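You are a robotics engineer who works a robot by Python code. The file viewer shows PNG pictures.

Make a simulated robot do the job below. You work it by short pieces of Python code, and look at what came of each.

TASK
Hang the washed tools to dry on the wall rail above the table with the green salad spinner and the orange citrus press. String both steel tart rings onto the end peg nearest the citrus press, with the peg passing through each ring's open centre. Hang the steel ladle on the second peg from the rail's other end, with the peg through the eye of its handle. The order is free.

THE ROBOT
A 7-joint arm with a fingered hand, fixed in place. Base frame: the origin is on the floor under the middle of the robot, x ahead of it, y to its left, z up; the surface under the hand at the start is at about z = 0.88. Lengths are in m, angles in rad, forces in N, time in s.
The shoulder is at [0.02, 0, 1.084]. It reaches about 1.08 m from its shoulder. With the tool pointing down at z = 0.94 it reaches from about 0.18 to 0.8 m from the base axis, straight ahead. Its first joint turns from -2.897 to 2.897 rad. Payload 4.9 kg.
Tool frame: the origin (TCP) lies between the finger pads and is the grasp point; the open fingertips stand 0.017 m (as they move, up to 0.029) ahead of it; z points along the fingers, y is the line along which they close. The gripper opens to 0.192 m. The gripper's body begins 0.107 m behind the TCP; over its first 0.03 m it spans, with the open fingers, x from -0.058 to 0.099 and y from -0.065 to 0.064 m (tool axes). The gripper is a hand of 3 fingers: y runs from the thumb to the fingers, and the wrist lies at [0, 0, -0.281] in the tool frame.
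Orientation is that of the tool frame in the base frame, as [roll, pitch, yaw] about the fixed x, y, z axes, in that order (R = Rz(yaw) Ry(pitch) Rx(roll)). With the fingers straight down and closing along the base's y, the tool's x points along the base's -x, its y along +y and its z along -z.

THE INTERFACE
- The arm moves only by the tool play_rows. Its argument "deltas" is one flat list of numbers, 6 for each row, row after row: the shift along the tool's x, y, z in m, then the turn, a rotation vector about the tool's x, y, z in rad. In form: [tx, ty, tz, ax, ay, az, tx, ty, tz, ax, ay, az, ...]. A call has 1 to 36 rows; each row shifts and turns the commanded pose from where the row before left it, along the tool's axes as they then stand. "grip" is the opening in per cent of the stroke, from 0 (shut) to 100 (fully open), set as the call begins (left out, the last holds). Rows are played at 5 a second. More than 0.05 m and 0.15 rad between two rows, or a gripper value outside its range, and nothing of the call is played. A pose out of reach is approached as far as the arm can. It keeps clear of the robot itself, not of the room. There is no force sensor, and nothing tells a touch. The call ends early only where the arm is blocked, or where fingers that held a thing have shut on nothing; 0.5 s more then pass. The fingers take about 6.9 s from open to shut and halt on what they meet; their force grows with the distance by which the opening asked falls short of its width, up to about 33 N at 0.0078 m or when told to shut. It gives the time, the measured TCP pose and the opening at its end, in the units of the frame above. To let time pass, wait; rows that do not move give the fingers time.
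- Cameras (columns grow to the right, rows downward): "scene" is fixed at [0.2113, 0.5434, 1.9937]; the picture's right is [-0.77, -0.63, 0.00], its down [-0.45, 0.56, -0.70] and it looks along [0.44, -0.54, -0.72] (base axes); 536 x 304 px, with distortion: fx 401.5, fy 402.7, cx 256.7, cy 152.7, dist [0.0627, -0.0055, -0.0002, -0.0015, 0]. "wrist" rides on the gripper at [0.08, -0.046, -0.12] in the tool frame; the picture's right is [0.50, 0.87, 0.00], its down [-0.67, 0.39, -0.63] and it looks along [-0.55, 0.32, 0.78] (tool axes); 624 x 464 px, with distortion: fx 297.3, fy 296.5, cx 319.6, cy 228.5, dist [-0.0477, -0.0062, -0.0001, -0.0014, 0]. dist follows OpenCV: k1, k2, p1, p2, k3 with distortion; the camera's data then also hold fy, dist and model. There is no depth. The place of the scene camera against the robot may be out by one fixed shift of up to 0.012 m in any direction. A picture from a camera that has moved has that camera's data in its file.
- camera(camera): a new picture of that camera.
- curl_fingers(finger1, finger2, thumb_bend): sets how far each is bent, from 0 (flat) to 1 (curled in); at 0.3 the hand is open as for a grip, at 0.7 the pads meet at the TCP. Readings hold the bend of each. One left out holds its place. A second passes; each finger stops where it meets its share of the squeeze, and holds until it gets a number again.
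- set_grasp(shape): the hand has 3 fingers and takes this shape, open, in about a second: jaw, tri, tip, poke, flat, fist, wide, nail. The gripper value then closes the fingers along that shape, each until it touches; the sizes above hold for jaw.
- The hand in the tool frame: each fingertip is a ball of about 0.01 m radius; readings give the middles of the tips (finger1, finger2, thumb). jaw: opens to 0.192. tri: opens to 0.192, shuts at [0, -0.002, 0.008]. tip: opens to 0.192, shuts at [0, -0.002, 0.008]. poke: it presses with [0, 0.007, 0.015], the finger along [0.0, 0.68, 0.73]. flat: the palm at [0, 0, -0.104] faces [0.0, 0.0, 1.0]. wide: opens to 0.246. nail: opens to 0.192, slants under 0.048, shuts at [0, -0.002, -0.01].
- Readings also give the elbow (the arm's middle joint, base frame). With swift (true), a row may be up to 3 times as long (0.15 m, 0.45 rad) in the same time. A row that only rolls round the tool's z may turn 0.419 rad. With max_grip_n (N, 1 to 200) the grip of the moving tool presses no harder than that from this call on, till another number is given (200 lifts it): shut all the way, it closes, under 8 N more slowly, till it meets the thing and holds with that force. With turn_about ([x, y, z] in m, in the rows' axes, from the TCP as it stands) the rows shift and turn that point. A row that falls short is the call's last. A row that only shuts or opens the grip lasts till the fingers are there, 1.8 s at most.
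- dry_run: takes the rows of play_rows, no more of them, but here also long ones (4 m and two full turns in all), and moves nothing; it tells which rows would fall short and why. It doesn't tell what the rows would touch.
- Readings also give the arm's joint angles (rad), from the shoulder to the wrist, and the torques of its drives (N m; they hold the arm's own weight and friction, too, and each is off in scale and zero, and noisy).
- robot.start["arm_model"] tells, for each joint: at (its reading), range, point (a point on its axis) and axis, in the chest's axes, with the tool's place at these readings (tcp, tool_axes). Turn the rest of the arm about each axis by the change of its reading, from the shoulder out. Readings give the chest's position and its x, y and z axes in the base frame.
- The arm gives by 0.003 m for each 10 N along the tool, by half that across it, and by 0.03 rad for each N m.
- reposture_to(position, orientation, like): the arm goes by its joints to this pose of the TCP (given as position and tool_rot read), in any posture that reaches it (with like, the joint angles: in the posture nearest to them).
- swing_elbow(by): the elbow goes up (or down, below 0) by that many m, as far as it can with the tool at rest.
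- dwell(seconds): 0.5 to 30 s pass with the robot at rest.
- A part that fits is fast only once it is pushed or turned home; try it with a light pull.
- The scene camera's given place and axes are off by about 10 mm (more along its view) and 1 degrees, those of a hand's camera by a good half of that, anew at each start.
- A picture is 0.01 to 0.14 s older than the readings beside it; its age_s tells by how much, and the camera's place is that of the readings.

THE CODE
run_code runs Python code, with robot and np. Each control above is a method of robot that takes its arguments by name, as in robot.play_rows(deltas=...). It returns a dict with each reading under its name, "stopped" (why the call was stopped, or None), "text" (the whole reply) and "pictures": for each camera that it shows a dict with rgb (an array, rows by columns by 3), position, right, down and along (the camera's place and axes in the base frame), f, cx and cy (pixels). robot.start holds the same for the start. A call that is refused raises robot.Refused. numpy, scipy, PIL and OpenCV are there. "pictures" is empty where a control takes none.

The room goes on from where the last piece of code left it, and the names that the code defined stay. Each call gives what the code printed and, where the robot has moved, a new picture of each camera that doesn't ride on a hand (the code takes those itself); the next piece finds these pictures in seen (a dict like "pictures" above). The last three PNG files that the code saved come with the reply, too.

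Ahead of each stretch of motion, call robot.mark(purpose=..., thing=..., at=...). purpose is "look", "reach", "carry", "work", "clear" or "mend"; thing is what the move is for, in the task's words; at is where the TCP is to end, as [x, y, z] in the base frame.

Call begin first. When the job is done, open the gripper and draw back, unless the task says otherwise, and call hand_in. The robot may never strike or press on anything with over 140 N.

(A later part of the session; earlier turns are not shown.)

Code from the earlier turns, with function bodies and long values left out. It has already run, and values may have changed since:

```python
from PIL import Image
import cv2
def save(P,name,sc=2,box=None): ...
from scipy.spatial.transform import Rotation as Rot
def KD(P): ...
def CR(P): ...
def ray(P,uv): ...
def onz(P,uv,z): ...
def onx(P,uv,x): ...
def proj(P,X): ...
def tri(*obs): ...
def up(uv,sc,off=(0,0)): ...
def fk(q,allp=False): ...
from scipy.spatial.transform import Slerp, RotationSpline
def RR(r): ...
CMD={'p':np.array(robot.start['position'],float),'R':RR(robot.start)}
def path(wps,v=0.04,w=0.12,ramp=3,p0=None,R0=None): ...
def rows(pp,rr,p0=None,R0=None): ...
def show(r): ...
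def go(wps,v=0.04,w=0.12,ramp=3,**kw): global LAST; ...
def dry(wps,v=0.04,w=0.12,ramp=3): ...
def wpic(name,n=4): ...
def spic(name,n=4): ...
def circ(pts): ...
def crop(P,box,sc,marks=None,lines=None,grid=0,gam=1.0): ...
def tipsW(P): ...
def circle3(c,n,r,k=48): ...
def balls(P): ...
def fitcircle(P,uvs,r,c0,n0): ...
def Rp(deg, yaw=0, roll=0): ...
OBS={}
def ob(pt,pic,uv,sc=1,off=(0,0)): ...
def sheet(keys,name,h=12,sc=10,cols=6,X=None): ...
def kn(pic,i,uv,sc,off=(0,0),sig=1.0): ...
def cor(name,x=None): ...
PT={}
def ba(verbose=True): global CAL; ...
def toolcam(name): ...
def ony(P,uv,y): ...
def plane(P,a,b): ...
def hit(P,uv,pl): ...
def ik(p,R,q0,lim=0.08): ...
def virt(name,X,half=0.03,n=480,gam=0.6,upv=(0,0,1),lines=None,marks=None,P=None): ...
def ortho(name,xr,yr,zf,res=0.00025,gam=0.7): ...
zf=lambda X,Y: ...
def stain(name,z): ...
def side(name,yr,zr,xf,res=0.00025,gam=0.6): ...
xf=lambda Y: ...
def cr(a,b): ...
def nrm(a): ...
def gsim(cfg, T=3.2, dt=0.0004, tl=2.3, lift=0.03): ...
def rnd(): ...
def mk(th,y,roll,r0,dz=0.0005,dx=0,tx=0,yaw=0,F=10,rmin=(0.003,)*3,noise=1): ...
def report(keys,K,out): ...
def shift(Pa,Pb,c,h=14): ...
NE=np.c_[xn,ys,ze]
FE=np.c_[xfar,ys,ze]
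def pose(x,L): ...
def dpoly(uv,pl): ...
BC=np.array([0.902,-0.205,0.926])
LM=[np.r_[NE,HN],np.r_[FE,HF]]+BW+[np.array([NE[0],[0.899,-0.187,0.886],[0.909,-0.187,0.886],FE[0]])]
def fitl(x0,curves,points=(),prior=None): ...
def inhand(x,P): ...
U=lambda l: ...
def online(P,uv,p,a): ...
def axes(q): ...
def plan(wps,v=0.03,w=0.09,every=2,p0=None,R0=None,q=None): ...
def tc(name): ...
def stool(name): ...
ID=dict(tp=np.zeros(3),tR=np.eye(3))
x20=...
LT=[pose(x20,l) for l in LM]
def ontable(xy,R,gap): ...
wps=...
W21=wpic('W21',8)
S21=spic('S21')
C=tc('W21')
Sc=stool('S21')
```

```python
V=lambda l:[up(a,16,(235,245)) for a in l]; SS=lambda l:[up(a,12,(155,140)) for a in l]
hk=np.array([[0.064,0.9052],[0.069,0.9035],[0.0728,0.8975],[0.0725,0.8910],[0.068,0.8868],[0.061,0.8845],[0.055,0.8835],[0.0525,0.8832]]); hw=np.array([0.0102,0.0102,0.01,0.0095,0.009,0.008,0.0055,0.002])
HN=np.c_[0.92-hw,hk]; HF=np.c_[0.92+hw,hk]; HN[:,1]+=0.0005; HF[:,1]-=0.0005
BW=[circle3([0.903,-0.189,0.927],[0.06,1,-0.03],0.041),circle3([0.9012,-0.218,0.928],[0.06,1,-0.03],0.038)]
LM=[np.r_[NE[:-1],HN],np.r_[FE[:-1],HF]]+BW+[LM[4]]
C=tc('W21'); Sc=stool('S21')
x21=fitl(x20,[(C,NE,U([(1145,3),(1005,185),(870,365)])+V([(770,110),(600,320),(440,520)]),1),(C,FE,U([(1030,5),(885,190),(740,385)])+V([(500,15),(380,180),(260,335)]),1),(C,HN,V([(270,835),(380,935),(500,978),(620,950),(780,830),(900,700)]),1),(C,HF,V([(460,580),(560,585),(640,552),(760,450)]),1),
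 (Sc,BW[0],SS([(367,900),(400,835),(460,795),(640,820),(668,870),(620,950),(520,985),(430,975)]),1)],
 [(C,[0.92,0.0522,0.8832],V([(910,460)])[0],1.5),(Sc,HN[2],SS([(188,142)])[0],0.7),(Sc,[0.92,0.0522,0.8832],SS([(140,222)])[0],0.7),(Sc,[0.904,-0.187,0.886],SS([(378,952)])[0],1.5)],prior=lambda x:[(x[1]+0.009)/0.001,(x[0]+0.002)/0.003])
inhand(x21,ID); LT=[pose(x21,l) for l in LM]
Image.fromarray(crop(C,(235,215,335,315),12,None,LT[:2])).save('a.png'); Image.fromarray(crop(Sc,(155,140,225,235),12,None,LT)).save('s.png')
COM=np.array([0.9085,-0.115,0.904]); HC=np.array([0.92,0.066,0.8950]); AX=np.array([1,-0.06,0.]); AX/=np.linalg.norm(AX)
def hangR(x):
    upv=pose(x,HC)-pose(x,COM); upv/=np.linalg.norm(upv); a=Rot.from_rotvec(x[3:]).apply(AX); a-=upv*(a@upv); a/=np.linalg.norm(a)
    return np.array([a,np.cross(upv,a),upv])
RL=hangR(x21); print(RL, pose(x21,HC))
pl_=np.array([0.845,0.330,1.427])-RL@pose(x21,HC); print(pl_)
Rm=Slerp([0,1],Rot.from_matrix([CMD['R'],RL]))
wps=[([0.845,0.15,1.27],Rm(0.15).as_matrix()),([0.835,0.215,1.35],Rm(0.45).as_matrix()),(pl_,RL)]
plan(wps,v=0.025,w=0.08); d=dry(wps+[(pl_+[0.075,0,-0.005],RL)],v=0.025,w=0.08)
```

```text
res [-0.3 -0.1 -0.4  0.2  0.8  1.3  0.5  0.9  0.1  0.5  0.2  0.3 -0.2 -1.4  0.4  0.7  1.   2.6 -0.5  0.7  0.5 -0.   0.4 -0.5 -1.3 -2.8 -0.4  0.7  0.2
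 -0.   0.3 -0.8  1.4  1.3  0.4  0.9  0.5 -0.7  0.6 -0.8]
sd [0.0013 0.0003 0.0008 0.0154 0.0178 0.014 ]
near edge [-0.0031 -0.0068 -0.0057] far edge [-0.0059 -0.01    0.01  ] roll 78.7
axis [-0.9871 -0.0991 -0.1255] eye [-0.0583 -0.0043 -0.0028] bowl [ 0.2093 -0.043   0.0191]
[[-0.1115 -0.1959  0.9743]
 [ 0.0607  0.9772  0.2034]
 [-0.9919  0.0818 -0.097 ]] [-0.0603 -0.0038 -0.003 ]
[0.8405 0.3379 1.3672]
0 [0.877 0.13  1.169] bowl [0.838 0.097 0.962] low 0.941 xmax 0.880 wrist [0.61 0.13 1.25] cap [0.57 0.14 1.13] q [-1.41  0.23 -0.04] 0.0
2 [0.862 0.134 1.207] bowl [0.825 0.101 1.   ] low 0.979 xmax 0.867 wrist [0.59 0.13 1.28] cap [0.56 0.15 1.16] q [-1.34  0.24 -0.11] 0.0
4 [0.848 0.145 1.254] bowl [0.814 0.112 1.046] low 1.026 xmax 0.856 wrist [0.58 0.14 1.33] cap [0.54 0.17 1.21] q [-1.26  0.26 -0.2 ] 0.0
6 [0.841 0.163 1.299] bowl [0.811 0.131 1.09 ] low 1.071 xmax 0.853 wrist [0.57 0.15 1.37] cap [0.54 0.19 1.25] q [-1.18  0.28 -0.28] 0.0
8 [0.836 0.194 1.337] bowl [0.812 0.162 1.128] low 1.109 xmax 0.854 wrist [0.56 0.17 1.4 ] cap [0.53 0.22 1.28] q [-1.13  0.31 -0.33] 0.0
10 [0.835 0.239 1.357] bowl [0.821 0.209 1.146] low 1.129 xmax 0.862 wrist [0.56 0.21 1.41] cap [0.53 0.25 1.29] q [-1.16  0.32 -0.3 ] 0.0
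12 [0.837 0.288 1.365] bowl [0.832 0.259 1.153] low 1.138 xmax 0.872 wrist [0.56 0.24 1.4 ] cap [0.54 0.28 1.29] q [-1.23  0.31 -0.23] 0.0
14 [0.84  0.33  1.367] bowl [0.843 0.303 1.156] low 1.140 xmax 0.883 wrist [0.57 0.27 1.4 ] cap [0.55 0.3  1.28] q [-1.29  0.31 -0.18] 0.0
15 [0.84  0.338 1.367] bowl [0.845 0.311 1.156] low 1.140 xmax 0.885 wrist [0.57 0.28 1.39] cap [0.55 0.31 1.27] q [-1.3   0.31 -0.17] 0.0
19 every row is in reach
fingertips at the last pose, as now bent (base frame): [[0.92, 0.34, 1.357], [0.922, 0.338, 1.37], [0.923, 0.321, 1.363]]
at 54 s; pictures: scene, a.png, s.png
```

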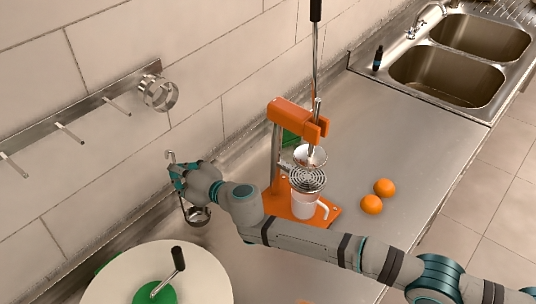

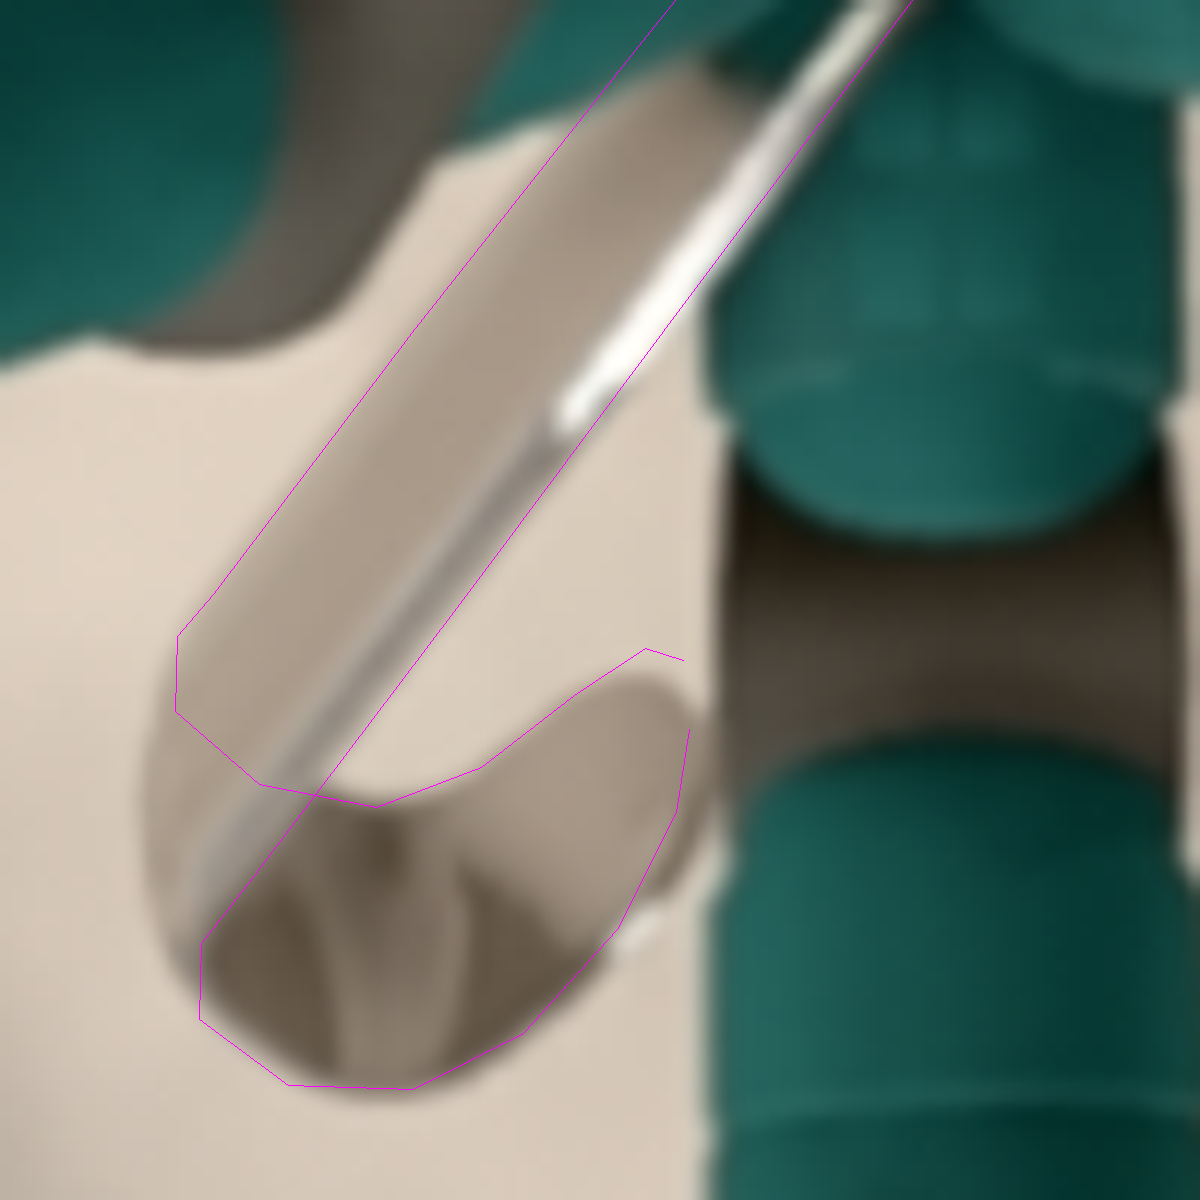

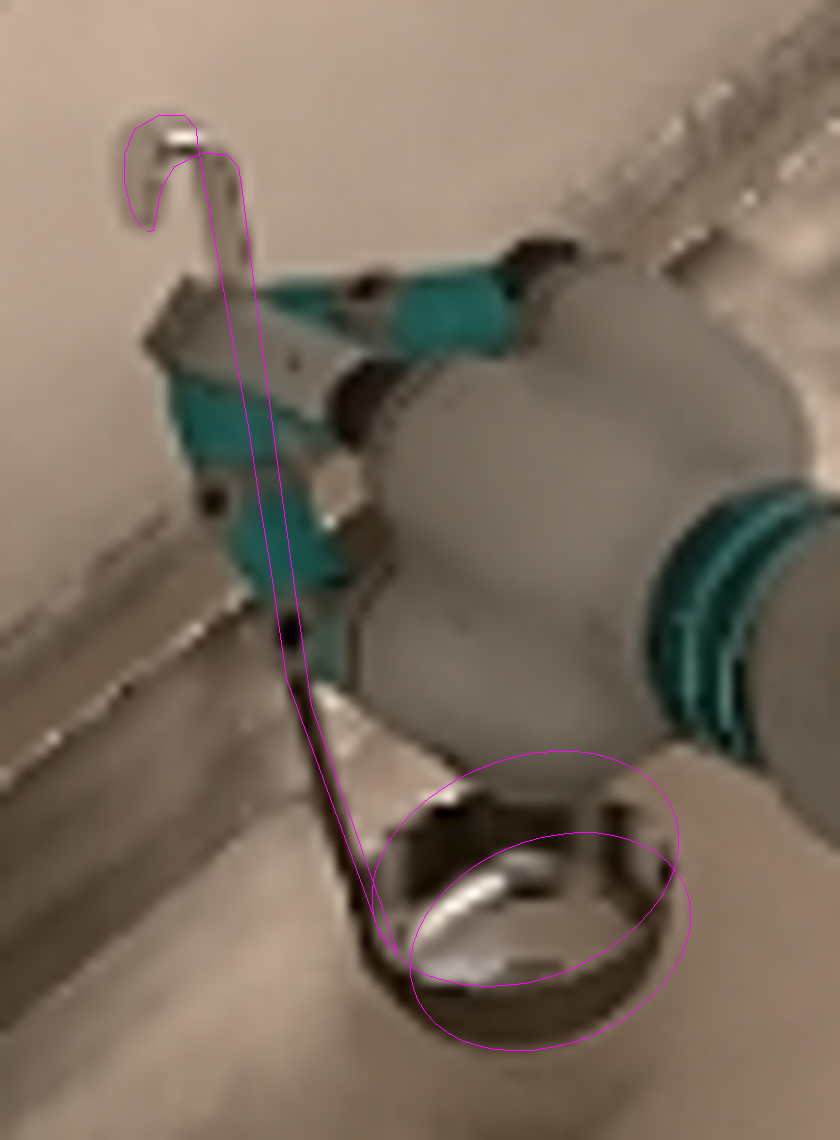

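```python
pl_=np.array([0.853,0.330,1.427])-RL@pose(x21,HC); wps[-1]=(pl_,RL)
robot.mark(purpose='carry',thing='steel ladle',at=[0.91,0.338,1.36])
r=go(wps,v=0.025,w=0.08,ramp=4)
W22=wpic('W22',8); S22=spic('S22',8); C=tc('W22'); Sc=stool('S22')
def totool(P,X): return (np.array(X)-P['tp'])@P['tR']
Image.fromarray(crop(C,(215,205,325,315),11,totool(W22,[PT['P3'],PT['B3']]),LT[:2])).save('a.png'); Image.fromarray(crop(Sc,(45,105,135,185),13,totool(W22,[PT['P3'],PT['B3']]),LT[:2])).save('s.png'); save(W22,'w.png',2)
print(pose(x21,HC)@W22['tR'].T+W22['tp'])
```

```text
17 rows
t 57.5 pos [0.8482, 0.3385, 1.37] rot [2.449, 1.438, 2.652] open 0.009 stopped None
 q [-0.494, 0.082, 1.044, 0.478, -1.335, 0.291, -0.133] tq [0.33, -26.14, -26.93, -18.99, -1.11, -0.62, -0.18]
 tips [[0.008, 0.0007, 0.0074], [-0.0053, -0.0009, 0.0072], [-0.0005, -0.0181, 0.0056]] bend [0.71, 0.71, 0.65]
 err [-0.0003  0.0006  0.0028] [0.0017 0.0054 0.0012]
[0.853  0.3305 1.4297]
at 58 s; pictures: scene, a.png, s.png, w.png
```

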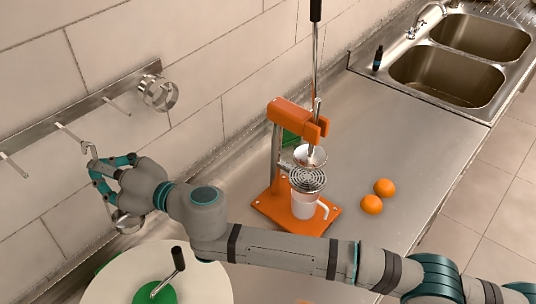

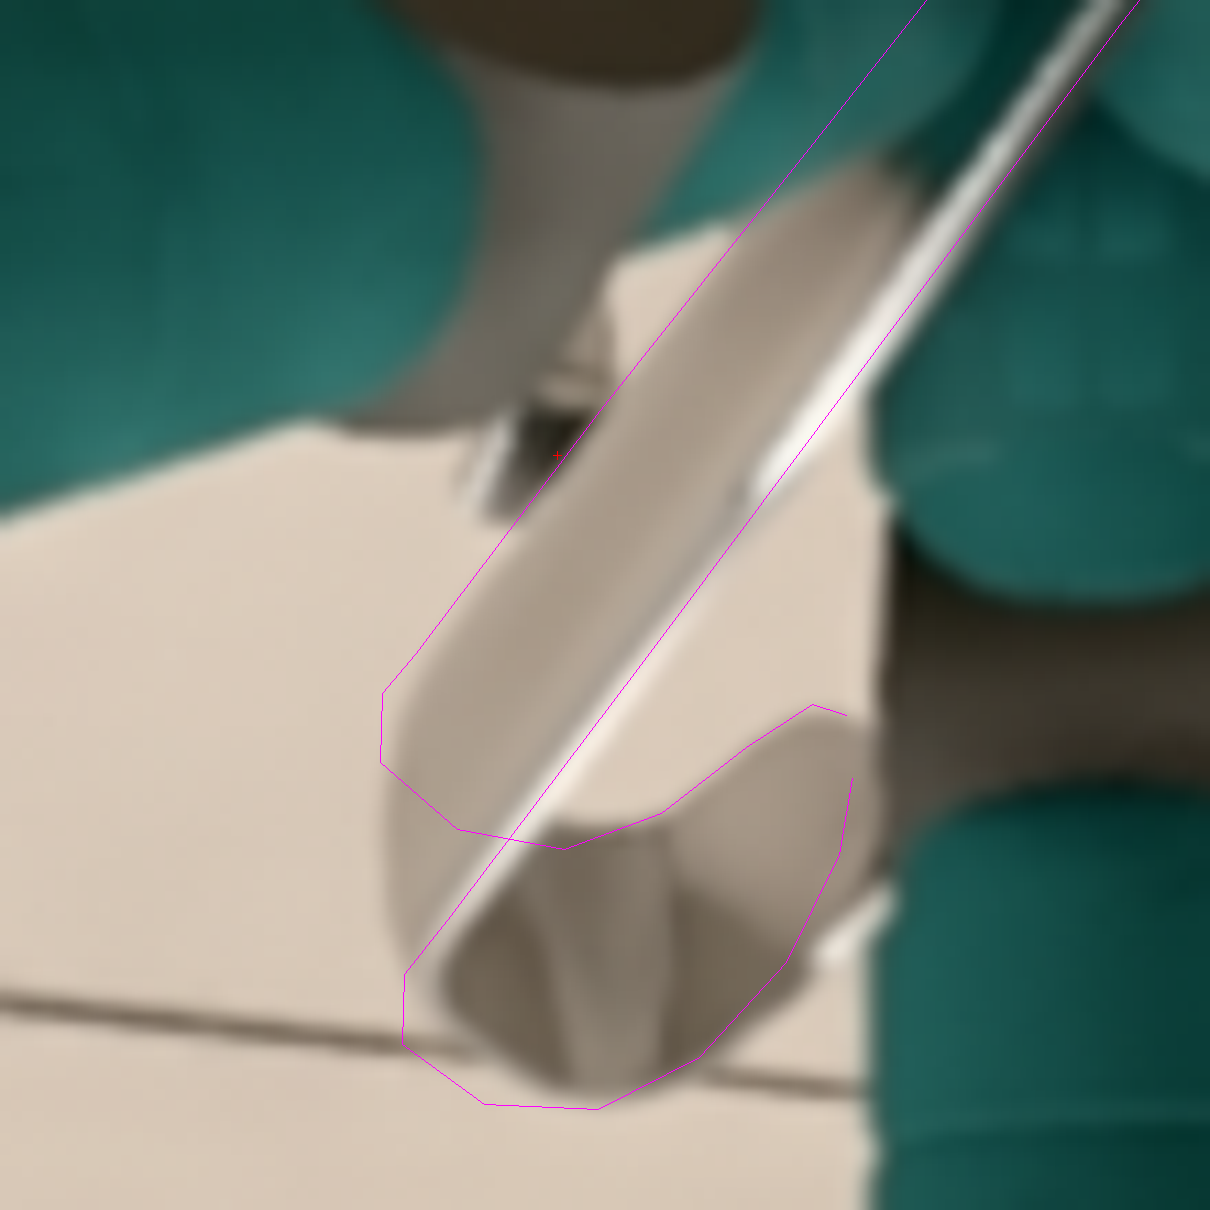

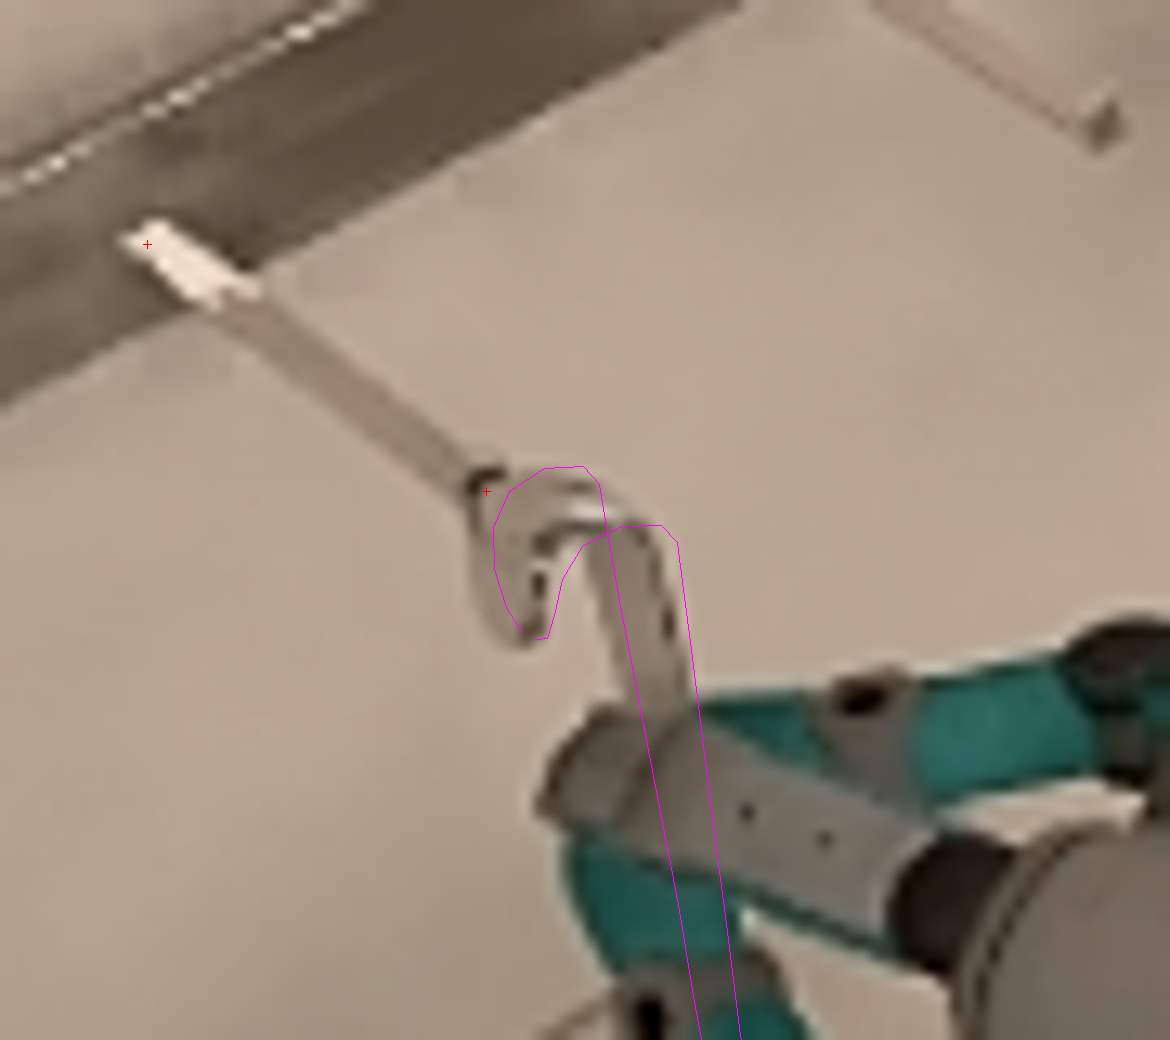

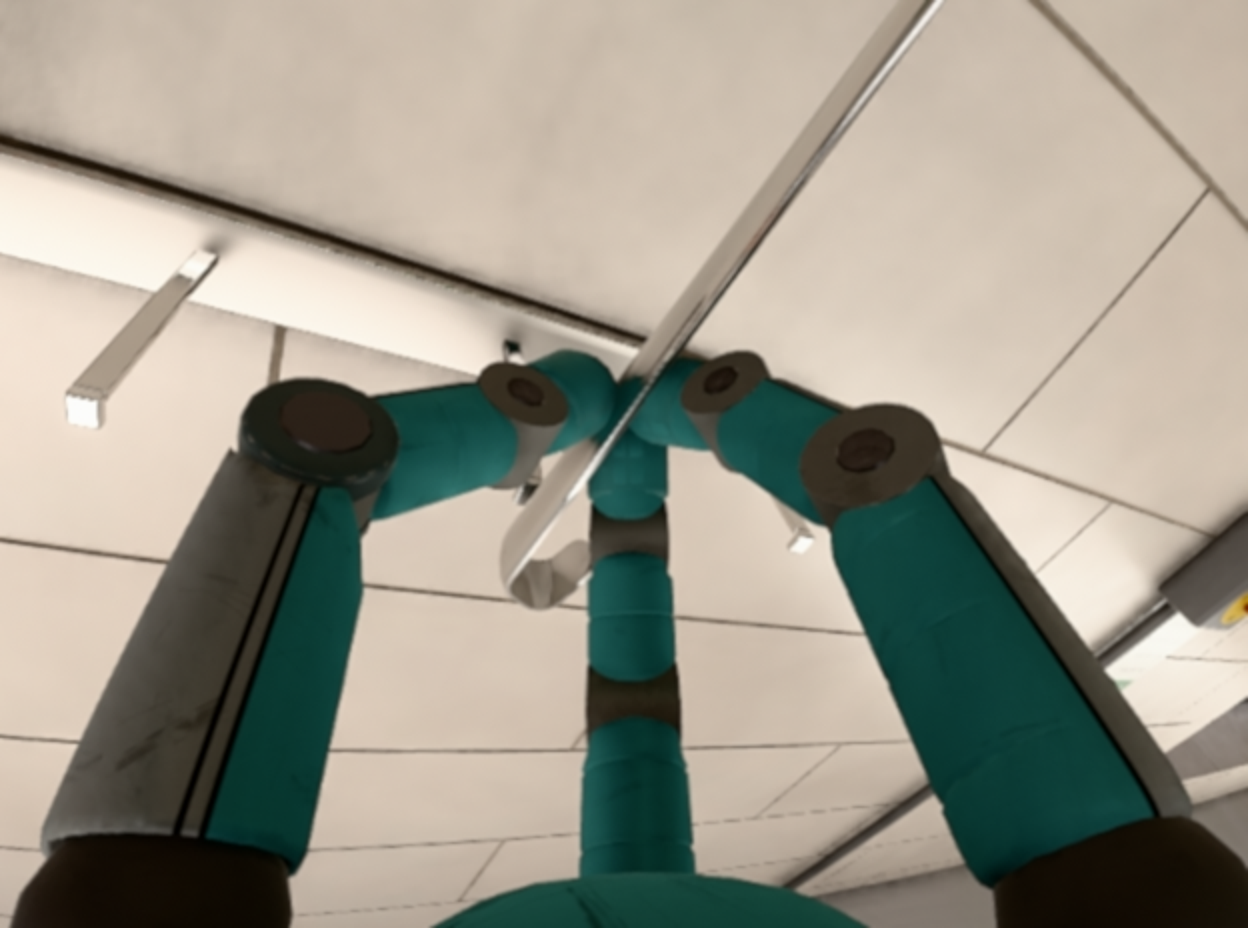

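```python
ob('P2','W22',(83,412),2);ob('P4','W22',(800,543),2);ob('P3','W22',(548,465),11,(215,205));ob('B2','W22',(206,255),2);ob('B3','W22',(512,346),2)
ba(False); print({k:PT[k] for k in ('P1','P2','P3','P4','B2','B3')})
C=cor('W22'); Sc=cor('S22')
V=lambda l:[up(a,11,(215,205)) for a in l]; SS=lambda l:[up(a,13,(45,105)) for a in l]; H=lambda l:[up(a,2) for a in l]
def toworld(x,P): return np.r_[P['tR']@x[:3]+P['tp'],Rot.from_matrix(P['tR']@Rot.from_rotvec(x[3:]).as_matrix()).as_rotvec()]
x22=fitl(toworld(x21,W22),[(C,NE,H([(850,113),(760,232),(690,327)])+V([(810,485),(690,645),(580,790)]),1),(C,FE,H([(815,115),(730,232),(660,327)])+V([(730,255),(620,400),(460,620)]),1),(C,HN,V([(450,1010),(520,1060),(610,1092),(700,1062),(800,985),(880,915)]),1),(C,HF,V([(570,825),(650,822),(720,780),(790,730)]),1),
 (Sc,LM[0],SS([(672,630),(682,690),(542,590),(550,545)]),0.5),(Sc,LM[1],SS([(603,620),(622,690),(482,580),(475,530)]),0.5)],
 [(Sc,HN[2],SS([(600,520)])[0],0.7),(Sc,[0.92,0.0522,0.8832],SS([(522,636)])[0],0.7),(Sc,BC,np.array([127.5,220]),2)],prior=lambda x:[(totool(W22,x[:3])[1]+0.009)/0.001])
inhand(x22,W22); print('eye centre',pose(x22,HC),'axis',Rot.from_rotvec(x22[3:]).apply(AX),'com',pose(x22,COM))
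print('peg tip',tri((C,OBS[('P3','W22')]),(Sc,OBS[('P3','S1')])))
print('tip corners',[onx(C,a,0.8805) for a in V([(522,402),(615,408),(478,520)])],[onx(C,a,0.8805) for a in H([(67,396),(101,402),(67,421),(98,428)])])
def xsec(x,pegc,name):
    im=np.full((800,800,3),255,np.uint8); f=lambda P:np.array([[400-(p[1]-pegc[1])*1e4,400-(p[2]-pegc[2])*1e4] for p in P]).round().astype(np.int32)
    for l,c in zip(LM[:2],[(255,0,0),(0,0,255)]): cv2.polylines(im,[f(pose(x,l))],False,c,2)
    cv2.rectangle(im,(360,355),(440,445),(0,0,0),1)
    for i in range(0,800,50):
        for j in range(0,800,50): cv2.circle(im,(i,j),1,(100,100,100))
    Image.fromarray(im).save(name)
xsec(x22,PT['P3'],'b.png'); L=[pose(x22,l) for l in LM]
Image.fromarray(crop(C,(215,205,325,315),9,[PT['P3']],L[:2])).save('a.png'); Image.fromarray(crop(Sc,(45,105,165,245),8,[PT['P3']],L)).save('s.png')
```

```text
cal [-0.0136  0.004  -0.0258  0.0122 -0.0074 -0.0105 -0.001   0.0008  0.0011 -0.0066  0.0017  0.0004] 
sd [0.0044 0.0032 0.0024 0.0028 0.0038 0.0019 0.0008 0.001  0.0009 0.0021 0.0018 0.0014] rms 0.6811805617630657
[ 0.8 -0.2 -0.2 -0.8  0.  -0.3 -0.3 -0.1  0.2 -0.7 -0.4 -0.4 -1.6 -0.3 -0.5  1.7 -0.4  1.2 -1.9  0.9 -1.3 -1.7 -0.1 -0.5  0.8  0.4 -0.4  0.1  0.4
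  0.8  0.8  0.4]
{'P1': array([0.8815, 0.0904, 1.424 ]), 'P2': array([0.8811, 0.2104, 1.4229]), 'P3': array([0.8813, 0.3312, 1.4222]), 'P4': array([0.8811, 0.4511, 1.4219]), 'B2': array([0.9795, 0.2103, 1.4187]), 'B3': array([0.9793, 0.3314, 1.4192])}
res [-0.   1.4  2.2 -1.4 -0.9 -0.4 -1.1 -0.5  0.   0.6  0.7  0.9 -0.1 -1.6  0.1  0.1  0.8  3.4 -0.4  0.3 -0.1  0.3  0.4  0.3 -0.   2.8 -0.4 -0.1 -1.2
  0.2 -0.3  2.2 -1.2  1.5  0.6 -1.   1.9]
sd [0.0008 0.0005 0.0006 0.0095 0.0249 0.017 ]
near edge [-0.0017 -0.0055 -0.0042] far edge [-0.0045 -0.0087  0.0115] roll 78.6
axis [-0.9909 -0.0656 -0.1174] eye [-0.0568 -0.0012 -0.0007] bowl [ 0.2096 -0.0489  0.0184]
eye centre [0.8542 0.3341 1.4283] axis [ 1.     -0.0029 -0.0043] com [0.8528 0.3281 1.2468]
peg tip (array([0.8808, 0.3312, 1.4221]), [0.0004, 0.0004])
tip corners [array([0.8805, 0.3282, 1.4172]), array([0.8805, 0.3338, 1.4163]), array([0.8805, 0.3287, 1.4269])] [array([0.8805, 0.207 , 1.4185]), array([0.8805, 0.2145, 1.4182]), array([0.8805, 0.2066, 1.4266]), array([0.8805, 0.2136, 1.427 ])]
at 58 s; pictures: b.png, a.png, s.png
```

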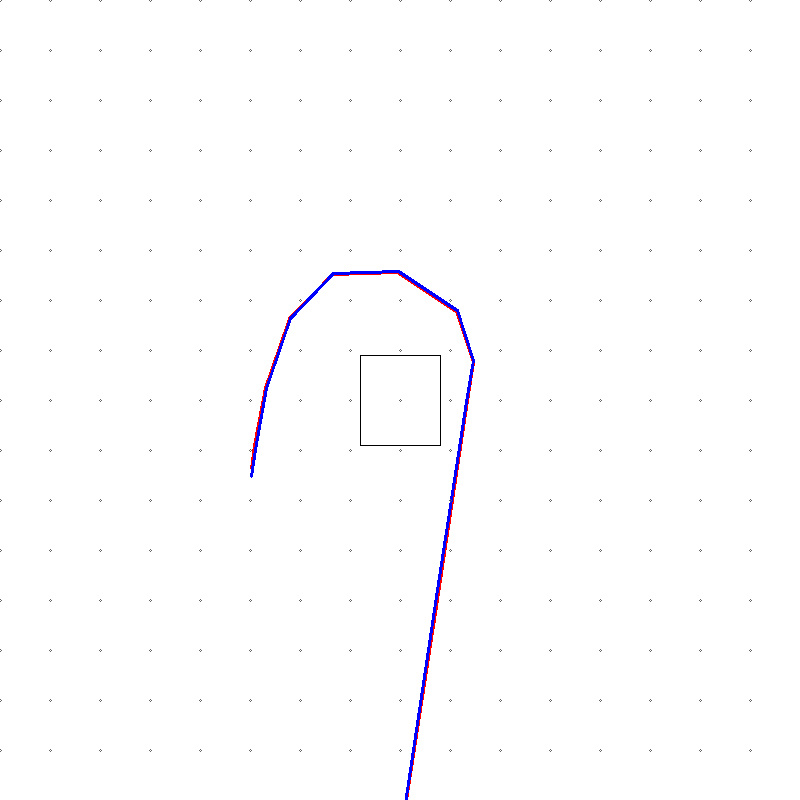

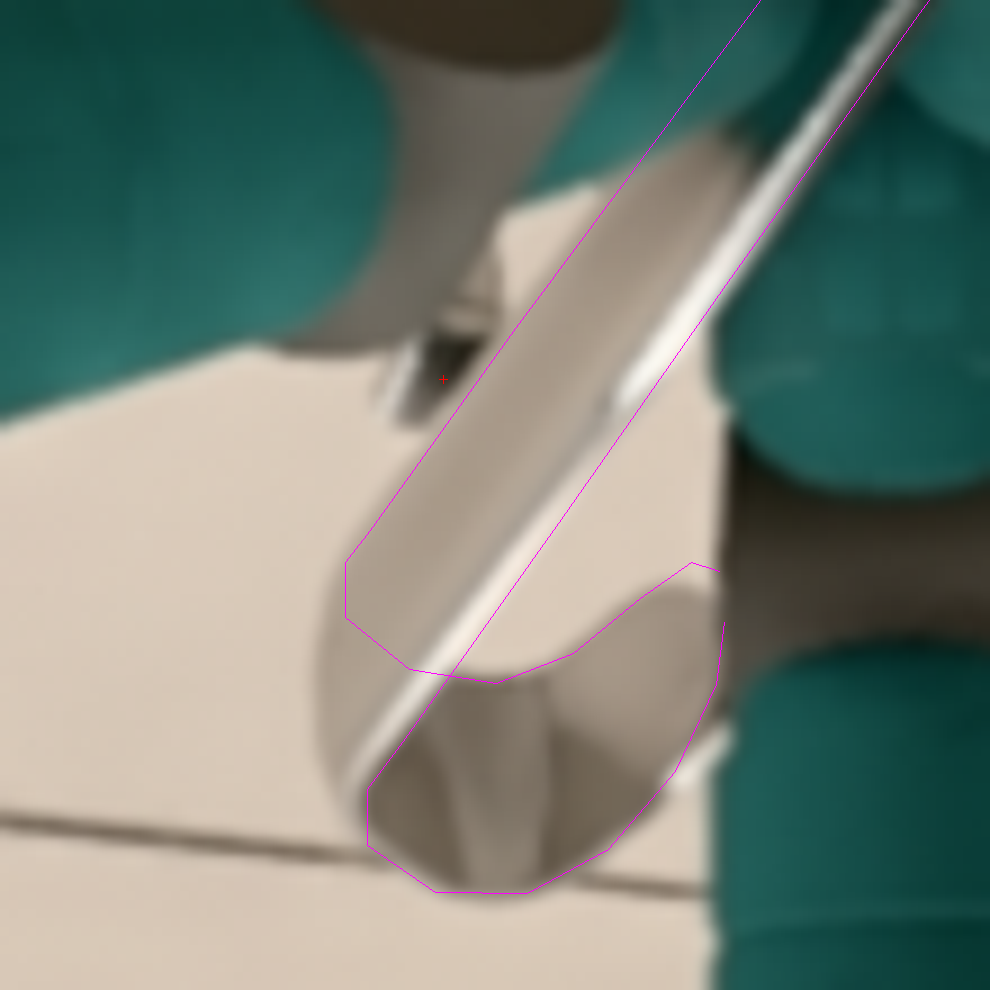

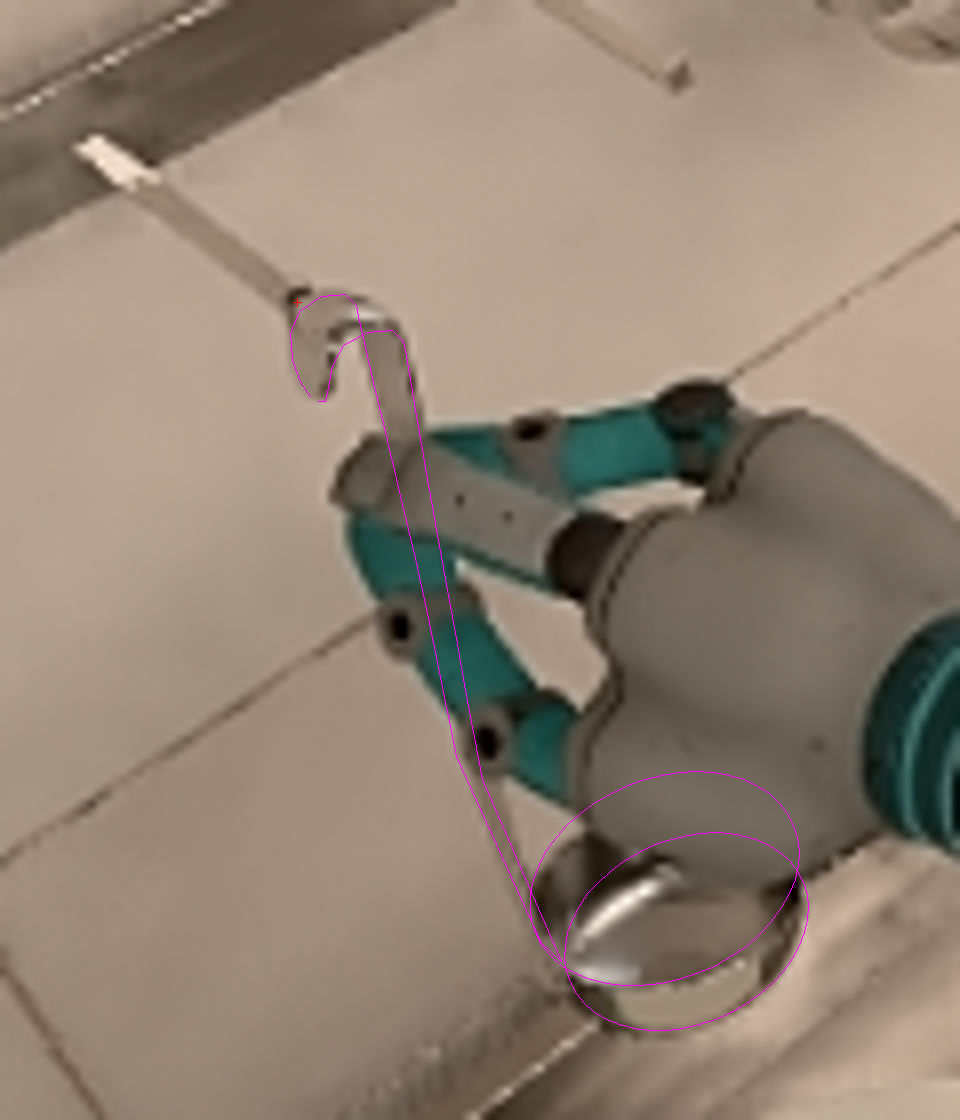

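```python
p=CMD['p'].copy()
r=go([(p+[0.009,-0.0035,0.0005],RL),(p+[0.03,-0.0035,0.0008],RL),(p+[0.056,-0.0033,0.0],RL)],v=0.007,ramp=2)
W23=wpic('W23',8); S23=spic('S23',8); C=cor('W23'); Sc=cor('S23')
def totoolx(x,P): return np.r_[P['tR'].T@(x[:3]-P['tp']),Rot.from_matrix(P['tR'].T@Rot.from_rotvec(x[3:]).as_matrix()).as_rotvec()]
x23=toworld(totoolx(x22,W22),W23); L=[pose(x23,l) for l in LM]; print(pose(x23,HC))
Image.fromarray(crop(C,(215,205,335,335),9,[PT['P3']],L[:2])).save('a.png'); Image.fromarray(crop(Sc,(35,100,125,180),13,[PT['P3']])).save('s.png'); save(W23,'w.png',2)
```

```text
10 rows
t 60.0 pos [0.9033, 0.3342, 1.3693] rot [2.447, 1.438, 2.652] open 0.009 stopped None
 q [-0.459, 0.377, 0.724, 0.483, -1.23, 0.264, -0.243] tq [-0.14, -29.74, -26.61, -18.38, -1.14, -0.94, -0.22]
 tips [[0.008, 0.0007, 0.0074], [-0.0053, -0.0009, 0.0072], [-0.0005, -0.0181, 0.0056]] bend [0.71, 0.71, 0.65]
 err [-0.0012 -0.0004  0.0021] [0.0019 0.0052 0.0032]
[0.9093 0.3298 1.4276]
at 60 s; pictures: scene, a.png, s.png, w.png
```

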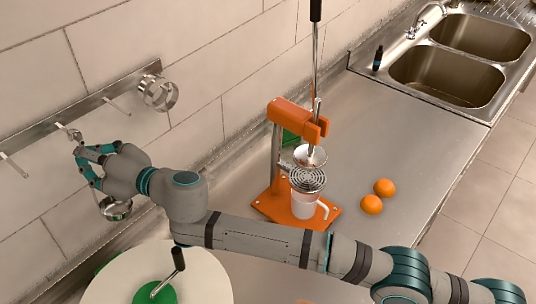

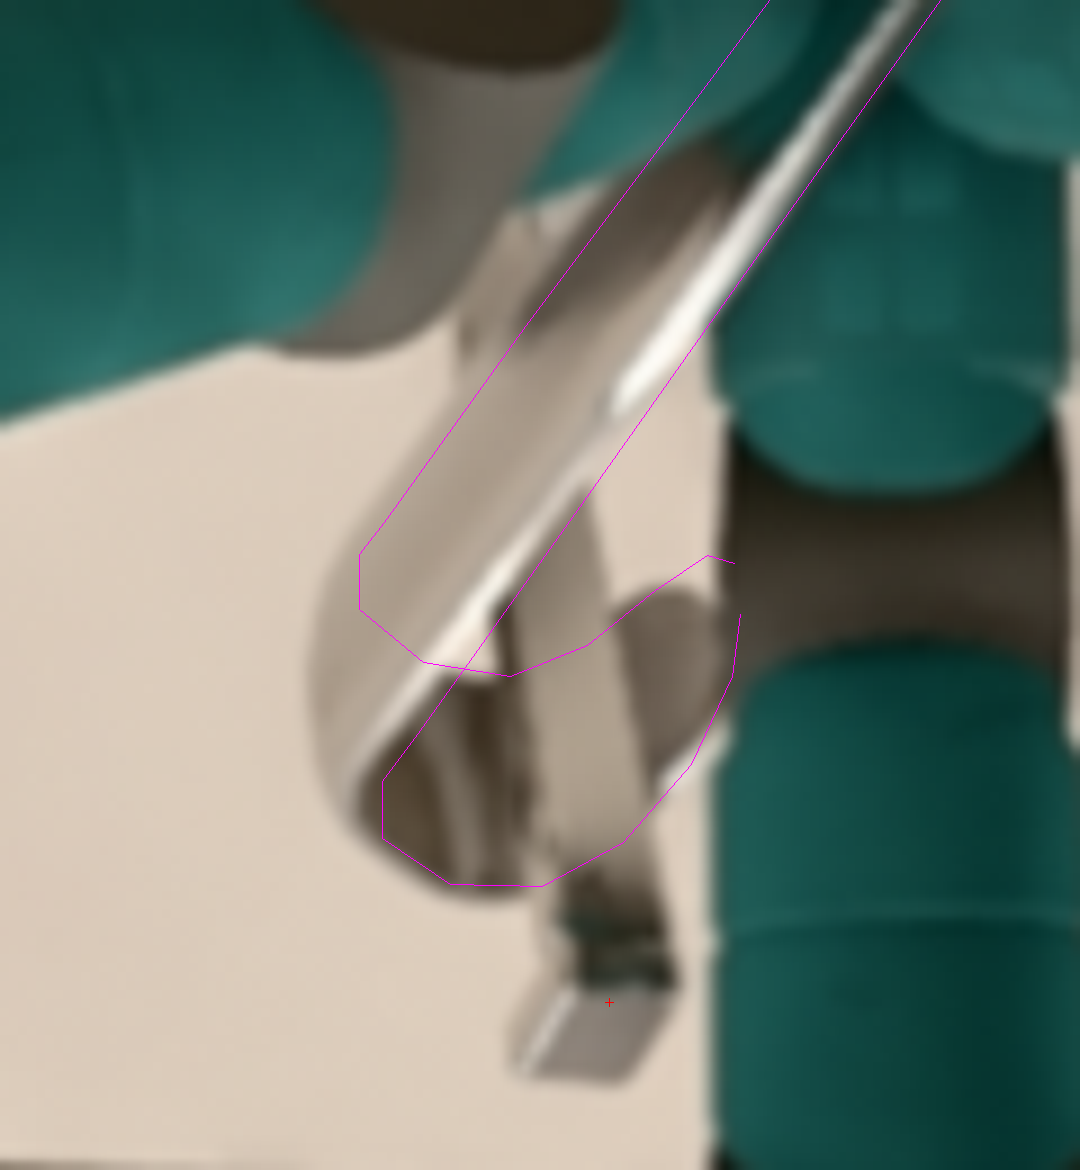

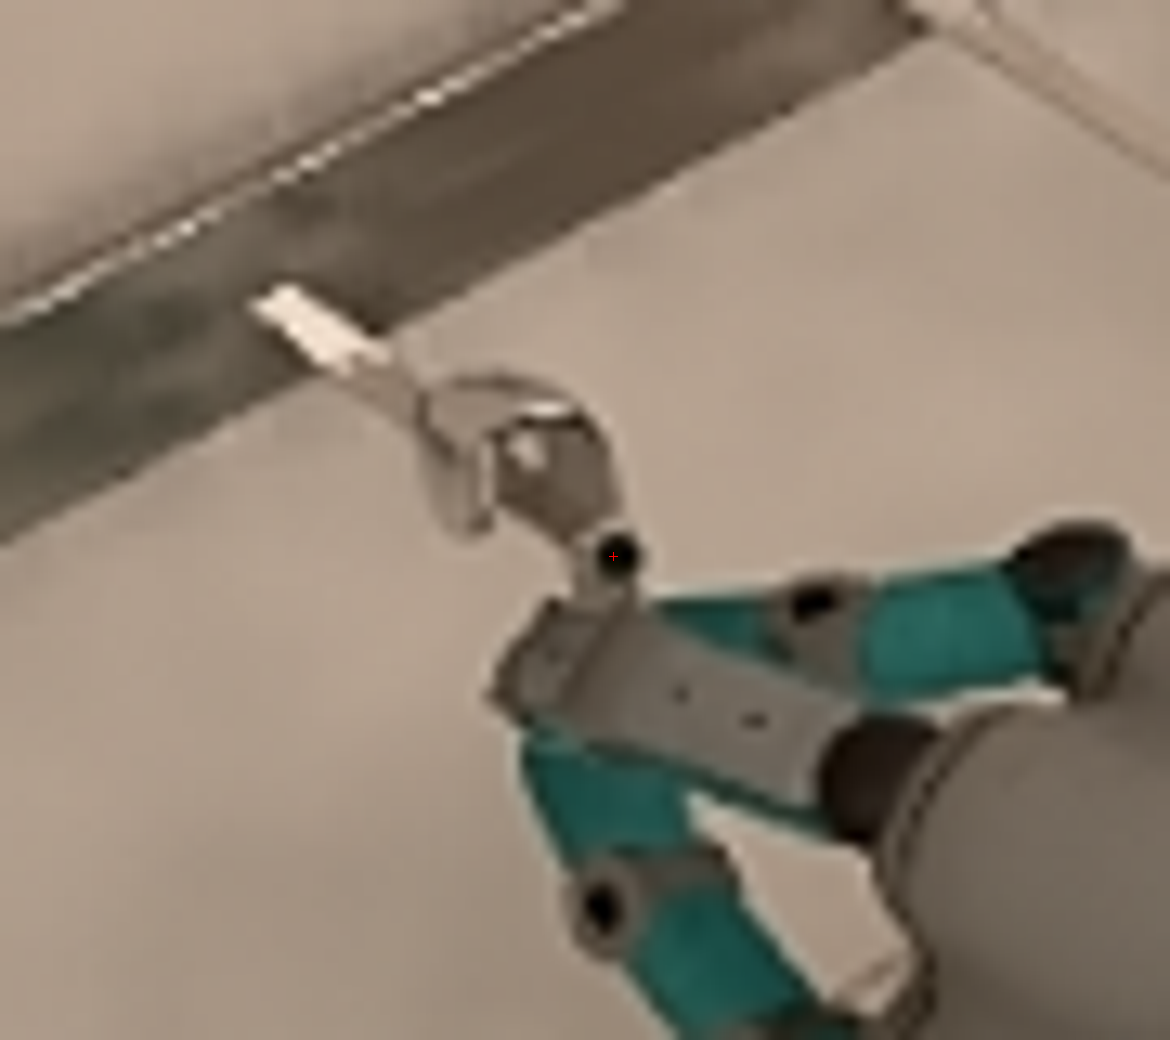

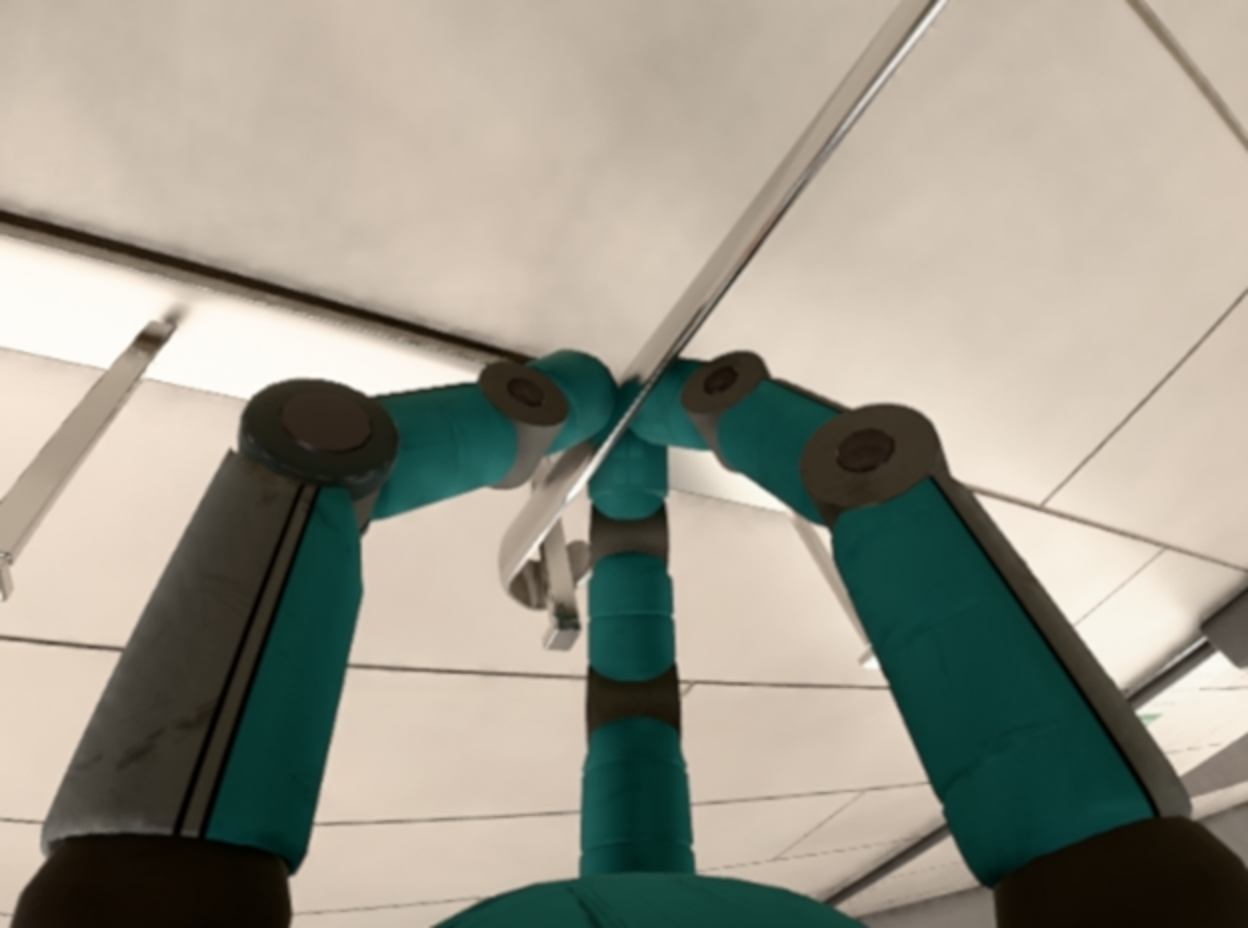

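```python
p=CMD['p'].copy()
r=go([(p+[0.005,0.0012,-0.0105],RL)],v=0.004,ramp=1)
W24=wpic('W24',8); S24=spic('S24',8); C=cor('W24'); Sc=cor('S24')
x24=toworld(totoolx(x22,W22),W24); print(pose(x24,HC)); xsec(x24,PT['P3'],'b.png')
Image.fromarray(crop(C,(215,205,335,355),8,[PT['P3']])).save('a.png'); Image.fromarray(crop(Sc,(35,100,125,180),13,[PT['P3']])).save('s.png')
```

```text
3 rows
t 61.1 pos [0.9072, 0.3353, 1.3591] rot [2.446, 1.441, 2.65] open 0.009 stopped None
 q [-0.456, 0.391, 0.747, 0.452, -1.25, 0.258, -0.222] tq [-0.08, -29.77, -27.31, -18.14, -0.97, -0.69, -0.33]
 tips [[0.008, 0.0007, 0.0074], [-0.0053, -0.0009, 0.0072], [-0.0005, -0.0181, 0.0056]] bend [0.71, 0.71, 0.65]
 err [-0.0023 -0.0005  0.0024] [0.0006 0.0025 0.0022]
[0.9131 0.331  1.4174]
at 61 s; pictures: scene, b.png, a.png, s.png
```

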